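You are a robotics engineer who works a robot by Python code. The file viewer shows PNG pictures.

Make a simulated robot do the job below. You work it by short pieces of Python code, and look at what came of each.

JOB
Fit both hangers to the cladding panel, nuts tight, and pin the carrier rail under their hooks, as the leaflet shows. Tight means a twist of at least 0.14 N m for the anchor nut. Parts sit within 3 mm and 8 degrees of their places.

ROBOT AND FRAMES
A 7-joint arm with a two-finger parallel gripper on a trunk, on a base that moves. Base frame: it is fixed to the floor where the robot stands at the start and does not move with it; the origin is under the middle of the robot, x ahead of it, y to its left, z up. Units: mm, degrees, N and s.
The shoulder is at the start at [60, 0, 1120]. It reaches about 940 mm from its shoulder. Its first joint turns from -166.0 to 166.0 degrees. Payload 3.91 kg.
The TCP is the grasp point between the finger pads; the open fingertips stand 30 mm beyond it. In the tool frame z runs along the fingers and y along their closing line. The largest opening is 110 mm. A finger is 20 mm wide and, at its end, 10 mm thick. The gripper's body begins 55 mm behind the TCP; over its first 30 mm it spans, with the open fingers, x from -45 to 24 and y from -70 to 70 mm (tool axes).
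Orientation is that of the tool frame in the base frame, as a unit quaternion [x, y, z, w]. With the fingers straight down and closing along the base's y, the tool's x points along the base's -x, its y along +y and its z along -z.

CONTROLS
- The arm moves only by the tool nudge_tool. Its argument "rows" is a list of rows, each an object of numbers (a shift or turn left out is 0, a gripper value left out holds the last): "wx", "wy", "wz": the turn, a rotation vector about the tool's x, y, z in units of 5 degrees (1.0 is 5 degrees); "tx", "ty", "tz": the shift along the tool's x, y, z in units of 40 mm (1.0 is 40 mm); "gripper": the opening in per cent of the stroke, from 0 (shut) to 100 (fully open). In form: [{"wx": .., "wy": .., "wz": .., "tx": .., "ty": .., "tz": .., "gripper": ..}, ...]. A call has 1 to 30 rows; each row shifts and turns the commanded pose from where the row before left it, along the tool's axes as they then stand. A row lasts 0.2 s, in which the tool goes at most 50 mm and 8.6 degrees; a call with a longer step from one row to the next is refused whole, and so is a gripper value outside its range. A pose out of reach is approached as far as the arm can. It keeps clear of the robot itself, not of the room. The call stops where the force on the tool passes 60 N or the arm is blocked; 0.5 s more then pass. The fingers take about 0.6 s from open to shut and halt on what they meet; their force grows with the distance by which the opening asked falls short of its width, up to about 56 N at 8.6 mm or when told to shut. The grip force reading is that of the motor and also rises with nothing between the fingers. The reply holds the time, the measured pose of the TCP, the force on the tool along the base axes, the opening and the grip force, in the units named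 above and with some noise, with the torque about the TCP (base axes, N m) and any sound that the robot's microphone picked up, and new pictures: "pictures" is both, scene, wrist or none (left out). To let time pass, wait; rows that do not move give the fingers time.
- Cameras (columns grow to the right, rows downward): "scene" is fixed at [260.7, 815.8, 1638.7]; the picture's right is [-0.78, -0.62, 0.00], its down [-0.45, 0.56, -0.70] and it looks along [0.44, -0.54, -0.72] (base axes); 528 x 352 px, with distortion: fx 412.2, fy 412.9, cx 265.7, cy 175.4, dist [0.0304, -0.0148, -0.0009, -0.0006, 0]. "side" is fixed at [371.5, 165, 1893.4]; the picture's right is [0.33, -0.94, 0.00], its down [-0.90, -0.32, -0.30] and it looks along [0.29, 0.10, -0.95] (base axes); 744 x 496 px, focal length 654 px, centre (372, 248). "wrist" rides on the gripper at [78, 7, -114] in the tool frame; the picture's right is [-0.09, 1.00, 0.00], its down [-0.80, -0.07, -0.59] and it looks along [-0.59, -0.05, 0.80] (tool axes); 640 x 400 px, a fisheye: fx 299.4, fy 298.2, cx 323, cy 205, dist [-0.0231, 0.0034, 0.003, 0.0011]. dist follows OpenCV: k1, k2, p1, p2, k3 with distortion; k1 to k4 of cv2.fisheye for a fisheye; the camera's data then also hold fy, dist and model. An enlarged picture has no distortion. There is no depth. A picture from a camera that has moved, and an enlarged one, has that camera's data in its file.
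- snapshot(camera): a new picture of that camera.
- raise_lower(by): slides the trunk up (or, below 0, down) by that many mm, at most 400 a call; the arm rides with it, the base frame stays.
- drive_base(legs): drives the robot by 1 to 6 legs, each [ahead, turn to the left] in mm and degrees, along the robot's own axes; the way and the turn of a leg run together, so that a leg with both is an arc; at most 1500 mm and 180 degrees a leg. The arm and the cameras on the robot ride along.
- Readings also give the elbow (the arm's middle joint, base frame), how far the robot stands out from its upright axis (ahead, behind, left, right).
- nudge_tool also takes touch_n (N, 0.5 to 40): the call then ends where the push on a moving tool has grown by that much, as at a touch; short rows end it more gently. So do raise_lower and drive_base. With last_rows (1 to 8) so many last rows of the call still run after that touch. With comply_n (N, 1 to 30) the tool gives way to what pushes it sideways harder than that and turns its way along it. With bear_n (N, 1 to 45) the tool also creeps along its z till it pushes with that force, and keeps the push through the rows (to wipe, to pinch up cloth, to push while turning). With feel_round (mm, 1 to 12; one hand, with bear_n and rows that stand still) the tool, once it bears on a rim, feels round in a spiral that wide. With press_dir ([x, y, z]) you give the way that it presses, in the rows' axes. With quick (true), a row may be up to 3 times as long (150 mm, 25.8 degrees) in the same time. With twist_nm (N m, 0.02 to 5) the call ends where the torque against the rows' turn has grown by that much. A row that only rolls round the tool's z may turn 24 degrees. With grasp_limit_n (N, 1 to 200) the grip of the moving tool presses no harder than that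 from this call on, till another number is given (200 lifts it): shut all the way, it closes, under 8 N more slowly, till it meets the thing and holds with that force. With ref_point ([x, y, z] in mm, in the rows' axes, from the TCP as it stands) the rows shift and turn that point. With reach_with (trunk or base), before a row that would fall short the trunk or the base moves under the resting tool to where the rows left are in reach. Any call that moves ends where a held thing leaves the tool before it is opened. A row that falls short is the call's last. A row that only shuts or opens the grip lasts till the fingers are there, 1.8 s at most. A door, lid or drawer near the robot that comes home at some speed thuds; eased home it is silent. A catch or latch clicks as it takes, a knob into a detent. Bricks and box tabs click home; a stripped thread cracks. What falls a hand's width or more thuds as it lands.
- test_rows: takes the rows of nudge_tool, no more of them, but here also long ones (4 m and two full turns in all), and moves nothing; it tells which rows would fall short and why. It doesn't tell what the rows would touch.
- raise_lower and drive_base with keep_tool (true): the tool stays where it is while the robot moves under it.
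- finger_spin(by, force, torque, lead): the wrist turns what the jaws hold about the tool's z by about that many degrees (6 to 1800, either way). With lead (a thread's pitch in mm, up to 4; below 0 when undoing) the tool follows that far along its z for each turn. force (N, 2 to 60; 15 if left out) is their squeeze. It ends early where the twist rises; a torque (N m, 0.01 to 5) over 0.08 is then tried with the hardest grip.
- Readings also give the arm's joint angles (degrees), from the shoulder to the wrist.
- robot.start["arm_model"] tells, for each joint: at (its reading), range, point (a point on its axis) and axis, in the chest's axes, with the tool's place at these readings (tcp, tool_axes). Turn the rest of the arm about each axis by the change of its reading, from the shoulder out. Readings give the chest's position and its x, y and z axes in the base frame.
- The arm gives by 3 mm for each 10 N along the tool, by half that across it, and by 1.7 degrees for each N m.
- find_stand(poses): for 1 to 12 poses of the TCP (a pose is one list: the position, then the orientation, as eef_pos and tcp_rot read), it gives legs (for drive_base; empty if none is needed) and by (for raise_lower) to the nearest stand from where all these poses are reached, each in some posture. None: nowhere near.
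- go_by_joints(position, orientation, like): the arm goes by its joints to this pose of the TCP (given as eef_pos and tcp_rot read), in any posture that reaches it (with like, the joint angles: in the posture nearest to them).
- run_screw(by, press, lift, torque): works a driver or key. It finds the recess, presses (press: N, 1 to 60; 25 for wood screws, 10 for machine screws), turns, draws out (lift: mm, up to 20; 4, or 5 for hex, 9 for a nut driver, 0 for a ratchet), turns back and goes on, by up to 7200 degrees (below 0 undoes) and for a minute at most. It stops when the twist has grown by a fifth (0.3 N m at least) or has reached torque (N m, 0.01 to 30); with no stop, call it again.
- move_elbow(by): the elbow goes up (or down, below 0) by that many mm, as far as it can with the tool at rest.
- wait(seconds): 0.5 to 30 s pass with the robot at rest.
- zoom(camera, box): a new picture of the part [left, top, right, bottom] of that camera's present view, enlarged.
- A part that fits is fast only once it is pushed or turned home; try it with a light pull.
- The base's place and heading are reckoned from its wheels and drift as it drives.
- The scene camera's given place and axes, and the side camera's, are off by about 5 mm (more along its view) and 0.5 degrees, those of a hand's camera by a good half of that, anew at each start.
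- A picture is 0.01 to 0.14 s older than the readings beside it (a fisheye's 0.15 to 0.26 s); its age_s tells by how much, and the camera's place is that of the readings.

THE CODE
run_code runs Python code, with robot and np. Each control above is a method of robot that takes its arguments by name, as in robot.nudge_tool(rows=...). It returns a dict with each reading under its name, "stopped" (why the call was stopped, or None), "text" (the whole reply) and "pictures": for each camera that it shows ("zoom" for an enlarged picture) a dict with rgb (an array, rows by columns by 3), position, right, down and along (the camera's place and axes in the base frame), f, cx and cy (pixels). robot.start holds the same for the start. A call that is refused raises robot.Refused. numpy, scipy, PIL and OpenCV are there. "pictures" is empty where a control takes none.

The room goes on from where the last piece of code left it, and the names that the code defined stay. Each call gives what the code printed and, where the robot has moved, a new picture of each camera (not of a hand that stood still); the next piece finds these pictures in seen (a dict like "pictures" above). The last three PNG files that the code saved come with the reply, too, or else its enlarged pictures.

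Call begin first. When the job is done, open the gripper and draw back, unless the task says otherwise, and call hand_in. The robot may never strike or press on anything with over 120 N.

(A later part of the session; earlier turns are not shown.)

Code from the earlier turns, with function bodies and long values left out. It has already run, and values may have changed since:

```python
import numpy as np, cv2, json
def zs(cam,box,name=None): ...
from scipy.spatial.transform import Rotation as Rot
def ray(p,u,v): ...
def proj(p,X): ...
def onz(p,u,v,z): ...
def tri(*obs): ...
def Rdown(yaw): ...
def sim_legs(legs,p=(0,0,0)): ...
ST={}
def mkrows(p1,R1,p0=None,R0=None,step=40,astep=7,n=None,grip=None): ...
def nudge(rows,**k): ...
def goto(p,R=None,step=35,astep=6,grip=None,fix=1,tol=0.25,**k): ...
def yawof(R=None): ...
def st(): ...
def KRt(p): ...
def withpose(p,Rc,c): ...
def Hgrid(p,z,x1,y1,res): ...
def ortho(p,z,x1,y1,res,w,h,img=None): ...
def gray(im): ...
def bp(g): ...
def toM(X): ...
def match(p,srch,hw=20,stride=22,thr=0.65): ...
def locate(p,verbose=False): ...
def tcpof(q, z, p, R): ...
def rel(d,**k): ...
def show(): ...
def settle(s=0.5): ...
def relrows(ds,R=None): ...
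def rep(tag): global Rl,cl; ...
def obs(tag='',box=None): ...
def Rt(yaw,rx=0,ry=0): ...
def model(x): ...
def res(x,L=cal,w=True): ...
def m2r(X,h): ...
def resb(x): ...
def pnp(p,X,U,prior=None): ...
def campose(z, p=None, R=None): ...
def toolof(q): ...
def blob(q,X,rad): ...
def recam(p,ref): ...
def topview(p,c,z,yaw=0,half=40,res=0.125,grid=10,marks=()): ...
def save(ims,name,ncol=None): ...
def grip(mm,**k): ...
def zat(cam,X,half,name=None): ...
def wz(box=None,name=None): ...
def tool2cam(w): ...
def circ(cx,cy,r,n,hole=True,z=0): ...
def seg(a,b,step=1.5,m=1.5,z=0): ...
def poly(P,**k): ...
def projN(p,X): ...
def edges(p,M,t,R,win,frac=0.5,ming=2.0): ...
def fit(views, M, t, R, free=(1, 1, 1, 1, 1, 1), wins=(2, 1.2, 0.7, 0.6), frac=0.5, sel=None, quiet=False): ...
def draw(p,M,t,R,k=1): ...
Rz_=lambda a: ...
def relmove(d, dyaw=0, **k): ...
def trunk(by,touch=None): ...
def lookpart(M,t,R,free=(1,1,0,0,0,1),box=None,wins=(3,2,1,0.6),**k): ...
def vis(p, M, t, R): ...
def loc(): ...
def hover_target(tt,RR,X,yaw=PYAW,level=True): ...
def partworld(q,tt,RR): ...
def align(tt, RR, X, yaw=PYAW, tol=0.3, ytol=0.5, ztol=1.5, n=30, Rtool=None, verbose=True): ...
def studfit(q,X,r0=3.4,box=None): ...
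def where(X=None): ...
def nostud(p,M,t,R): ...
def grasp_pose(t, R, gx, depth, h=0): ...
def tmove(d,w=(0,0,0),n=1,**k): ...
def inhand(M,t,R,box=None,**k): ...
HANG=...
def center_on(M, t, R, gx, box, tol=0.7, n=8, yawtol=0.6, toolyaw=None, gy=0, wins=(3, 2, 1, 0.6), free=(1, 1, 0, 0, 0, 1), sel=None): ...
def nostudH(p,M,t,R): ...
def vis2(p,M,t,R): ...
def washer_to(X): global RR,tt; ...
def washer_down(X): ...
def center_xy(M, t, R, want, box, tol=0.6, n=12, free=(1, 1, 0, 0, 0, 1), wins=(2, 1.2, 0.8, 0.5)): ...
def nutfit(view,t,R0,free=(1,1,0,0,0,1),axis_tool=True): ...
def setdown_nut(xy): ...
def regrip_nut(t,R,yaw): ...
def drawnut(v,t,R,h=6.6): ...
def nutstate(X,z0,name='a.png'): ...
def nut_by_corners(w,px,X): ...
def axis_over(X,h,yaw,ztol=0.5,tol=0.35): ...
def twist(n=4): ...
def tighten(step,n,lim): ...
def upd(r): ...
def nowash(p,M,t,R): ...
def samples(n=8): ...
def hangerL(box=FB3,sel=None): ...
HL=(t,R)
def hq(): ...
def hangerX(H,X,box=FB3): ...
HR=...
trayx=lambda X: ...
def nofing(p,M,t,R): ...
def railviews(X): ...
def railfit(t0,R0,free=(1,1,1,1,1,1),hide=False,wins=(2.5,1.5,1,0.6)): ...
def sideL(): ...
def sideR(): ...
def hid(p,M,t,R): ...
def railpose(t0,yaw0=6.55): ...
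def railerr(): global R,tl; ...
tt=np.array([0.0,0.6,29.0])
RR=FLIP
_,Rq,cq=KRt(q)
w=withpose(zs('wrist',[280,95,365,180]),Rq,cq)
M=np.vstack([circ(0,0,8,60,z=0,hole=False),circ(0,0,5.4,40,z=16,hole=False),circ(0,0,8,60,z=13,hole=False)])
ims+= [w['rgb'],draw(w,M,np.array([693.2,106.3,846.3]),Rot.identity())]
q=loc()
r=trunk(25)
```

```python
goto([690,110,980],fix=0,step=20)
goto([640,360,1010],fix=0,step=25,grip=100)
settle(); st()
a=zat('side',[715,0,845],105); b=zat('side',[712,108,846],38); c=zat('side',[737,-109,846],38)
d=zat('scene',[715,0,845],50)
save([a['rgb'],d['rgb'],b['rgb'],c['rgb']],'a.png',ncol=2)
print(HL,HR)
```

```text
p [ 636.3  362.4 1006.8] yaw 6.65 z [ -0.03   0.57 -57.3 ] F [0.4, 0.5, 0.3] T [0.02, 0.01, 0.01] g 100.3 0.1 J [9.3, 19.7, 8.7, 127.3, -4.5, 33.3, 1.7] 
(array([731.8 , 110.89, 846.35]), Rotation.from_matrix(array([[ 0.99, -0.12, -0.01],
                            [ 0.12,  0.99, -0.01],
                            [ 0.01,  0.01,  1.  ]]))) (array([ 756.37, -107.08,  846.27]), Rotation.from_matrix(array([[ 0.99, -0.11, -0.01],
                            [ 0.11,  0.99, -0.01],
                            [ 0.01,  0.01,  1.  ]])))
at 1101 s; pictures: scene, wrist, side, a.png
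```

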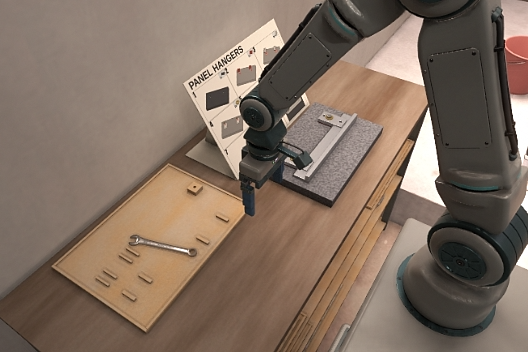

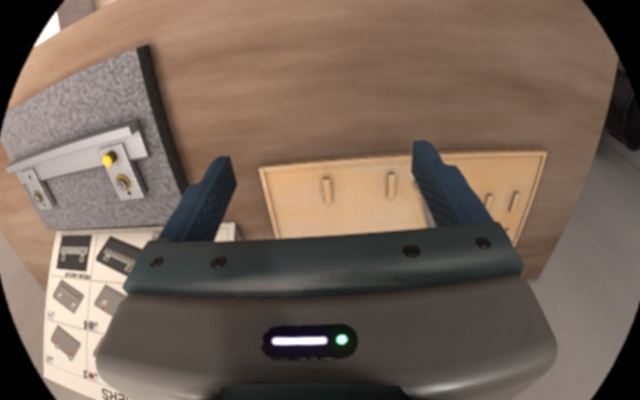

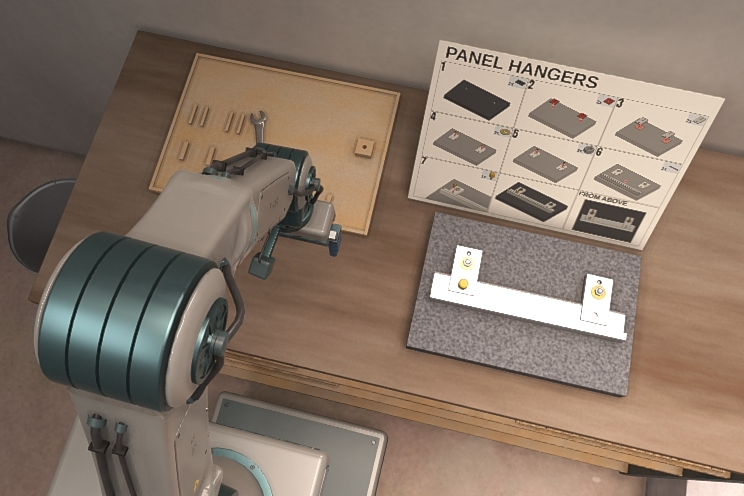

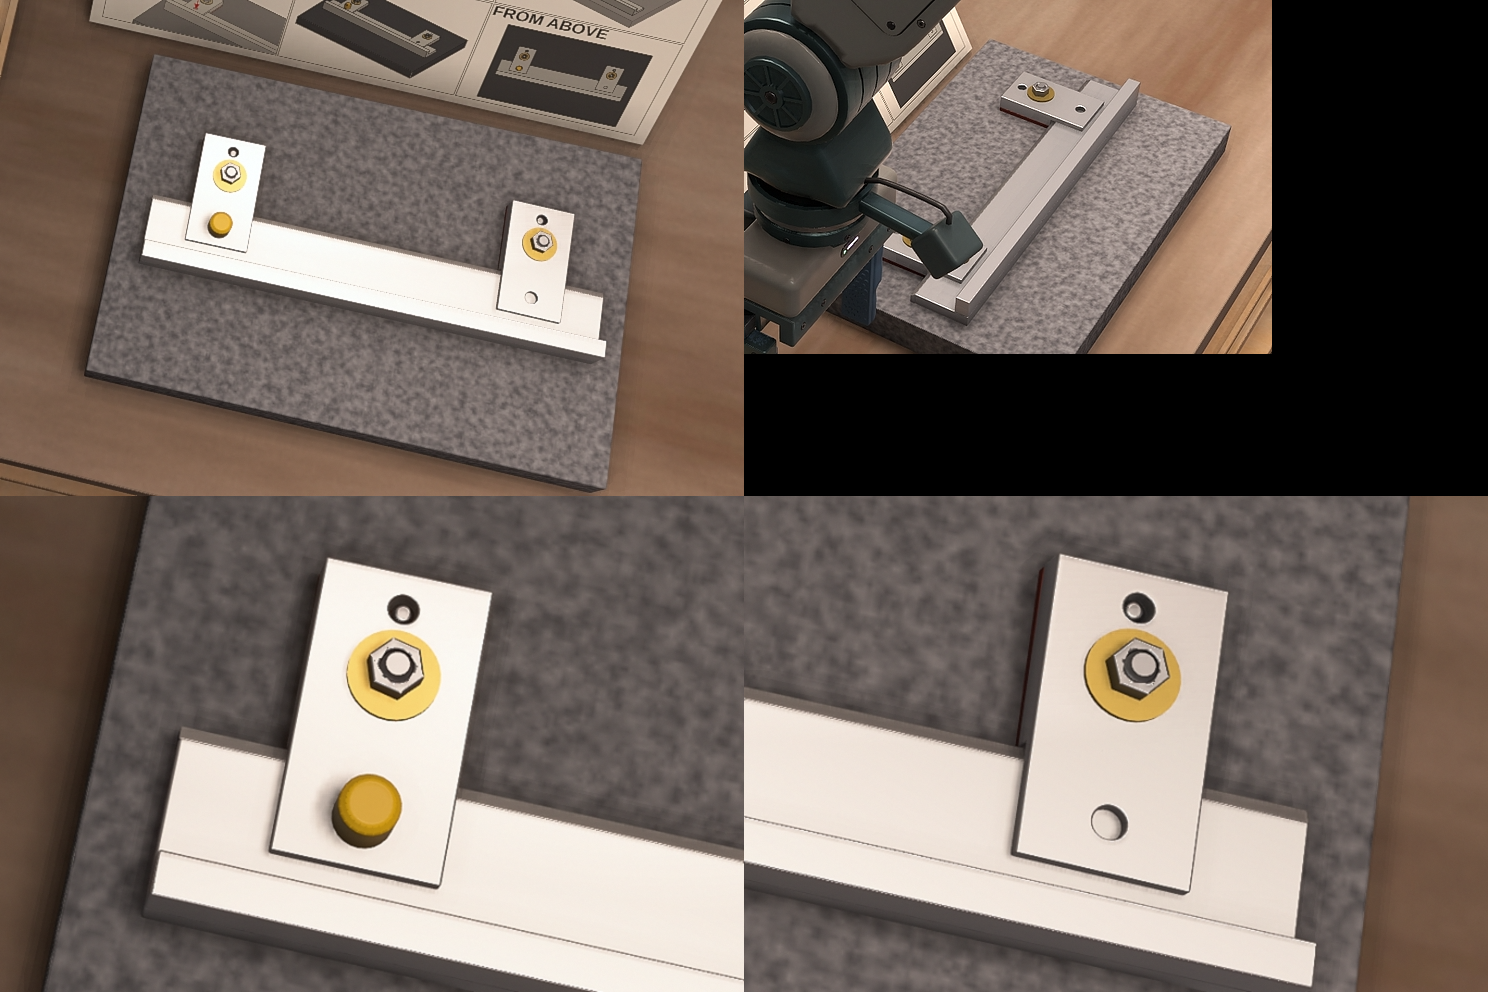

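```python
r=robot.wait(seconds=3)
b2=zat('side',[712,108,846],38); c2=zat('side',[737,-109,846],38)
for v,H in ((b2,HL),(c2,HR)):
    print('before',H[0],H[1].as_euler('ZYX',degrees=True))
    fit([v],HANG,H[0],H[1],free=(1,1,0,0,0,1),wins=(1.2,0.7,0.6))
print(np.abs(cv2.GaussianBlur(b2['rgb'],(0,0),2).astype(int)-cv2.GaussianBlur(b['rgb'],(0,0),2)).max(), np.abs(cv2.GaussianBlur(c2['rgb'],(0,0),2).astype(int)-cv2.GaussianBlur(c['rgb'],(0,0),2)).max())
l=zs('side',[400,30,740,257]); w=zs('wrist',[0,60,200,260])
save([l['rgb'],w['rgb']],'a.png')
```

```text
before [731.8  110.89 846.35] [ 7.08 -0.48  0.59]
fit n 227 med 0.185 t [731.67 110.61 846.35] yaw,pitch,roll [ 6.8  -0.48  0.59]
before [ 756.37 -107.08  846.27] [ 6.16 -0.49  0.52]
fit n 232 med 0.124 t [ 756.34 -107.48  846.27] yaw,pitch,roll [ 6.05 -0.49  0.52]
12 35
at 1104 s; pictures: scene, wrist, side, a.png
```

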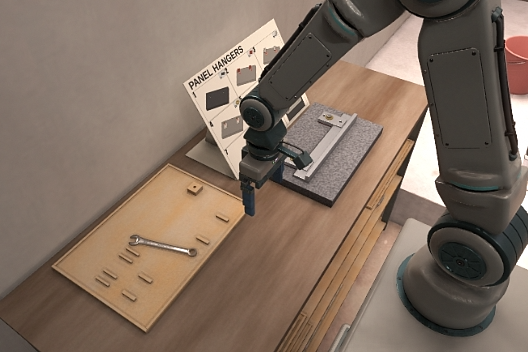

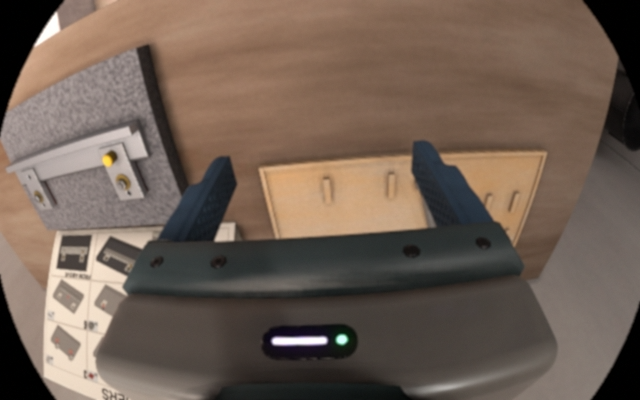

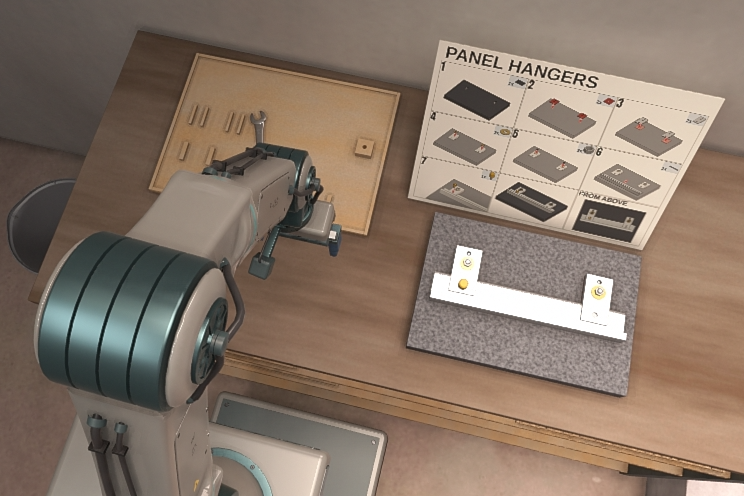

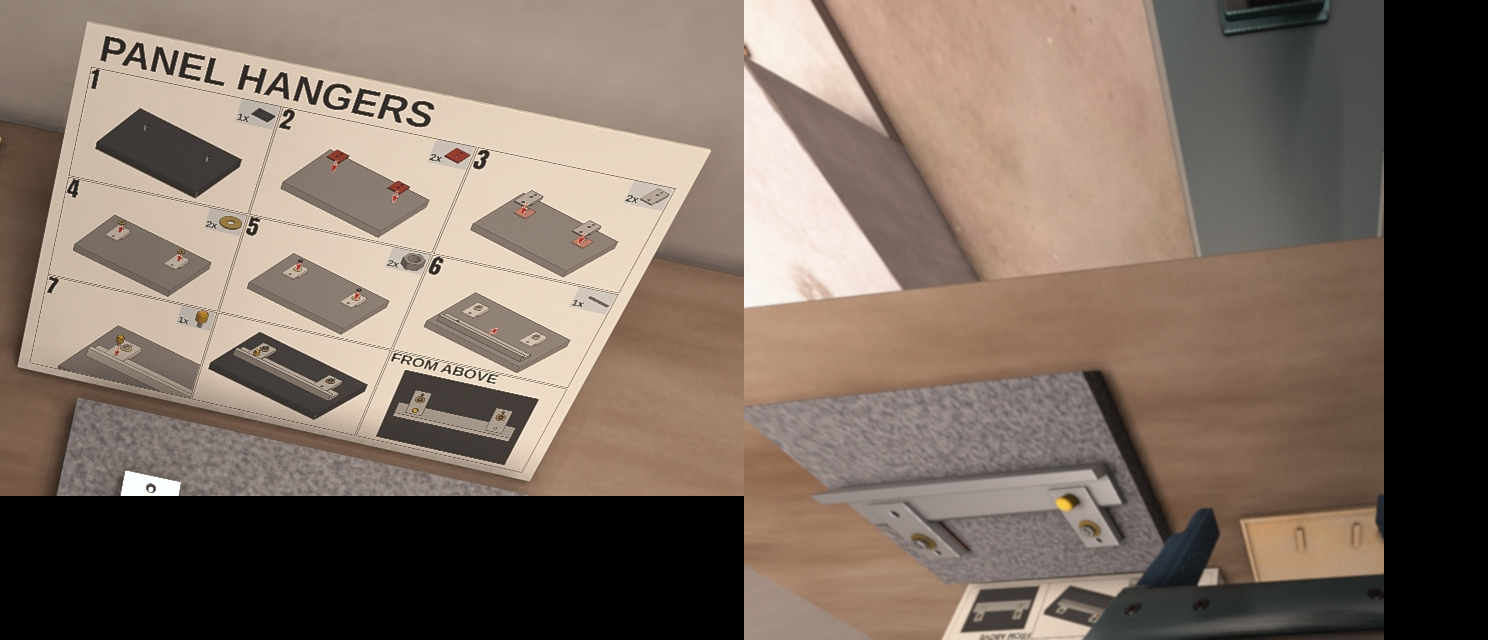

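Request:
hand_in()

```text
Handed in.
```

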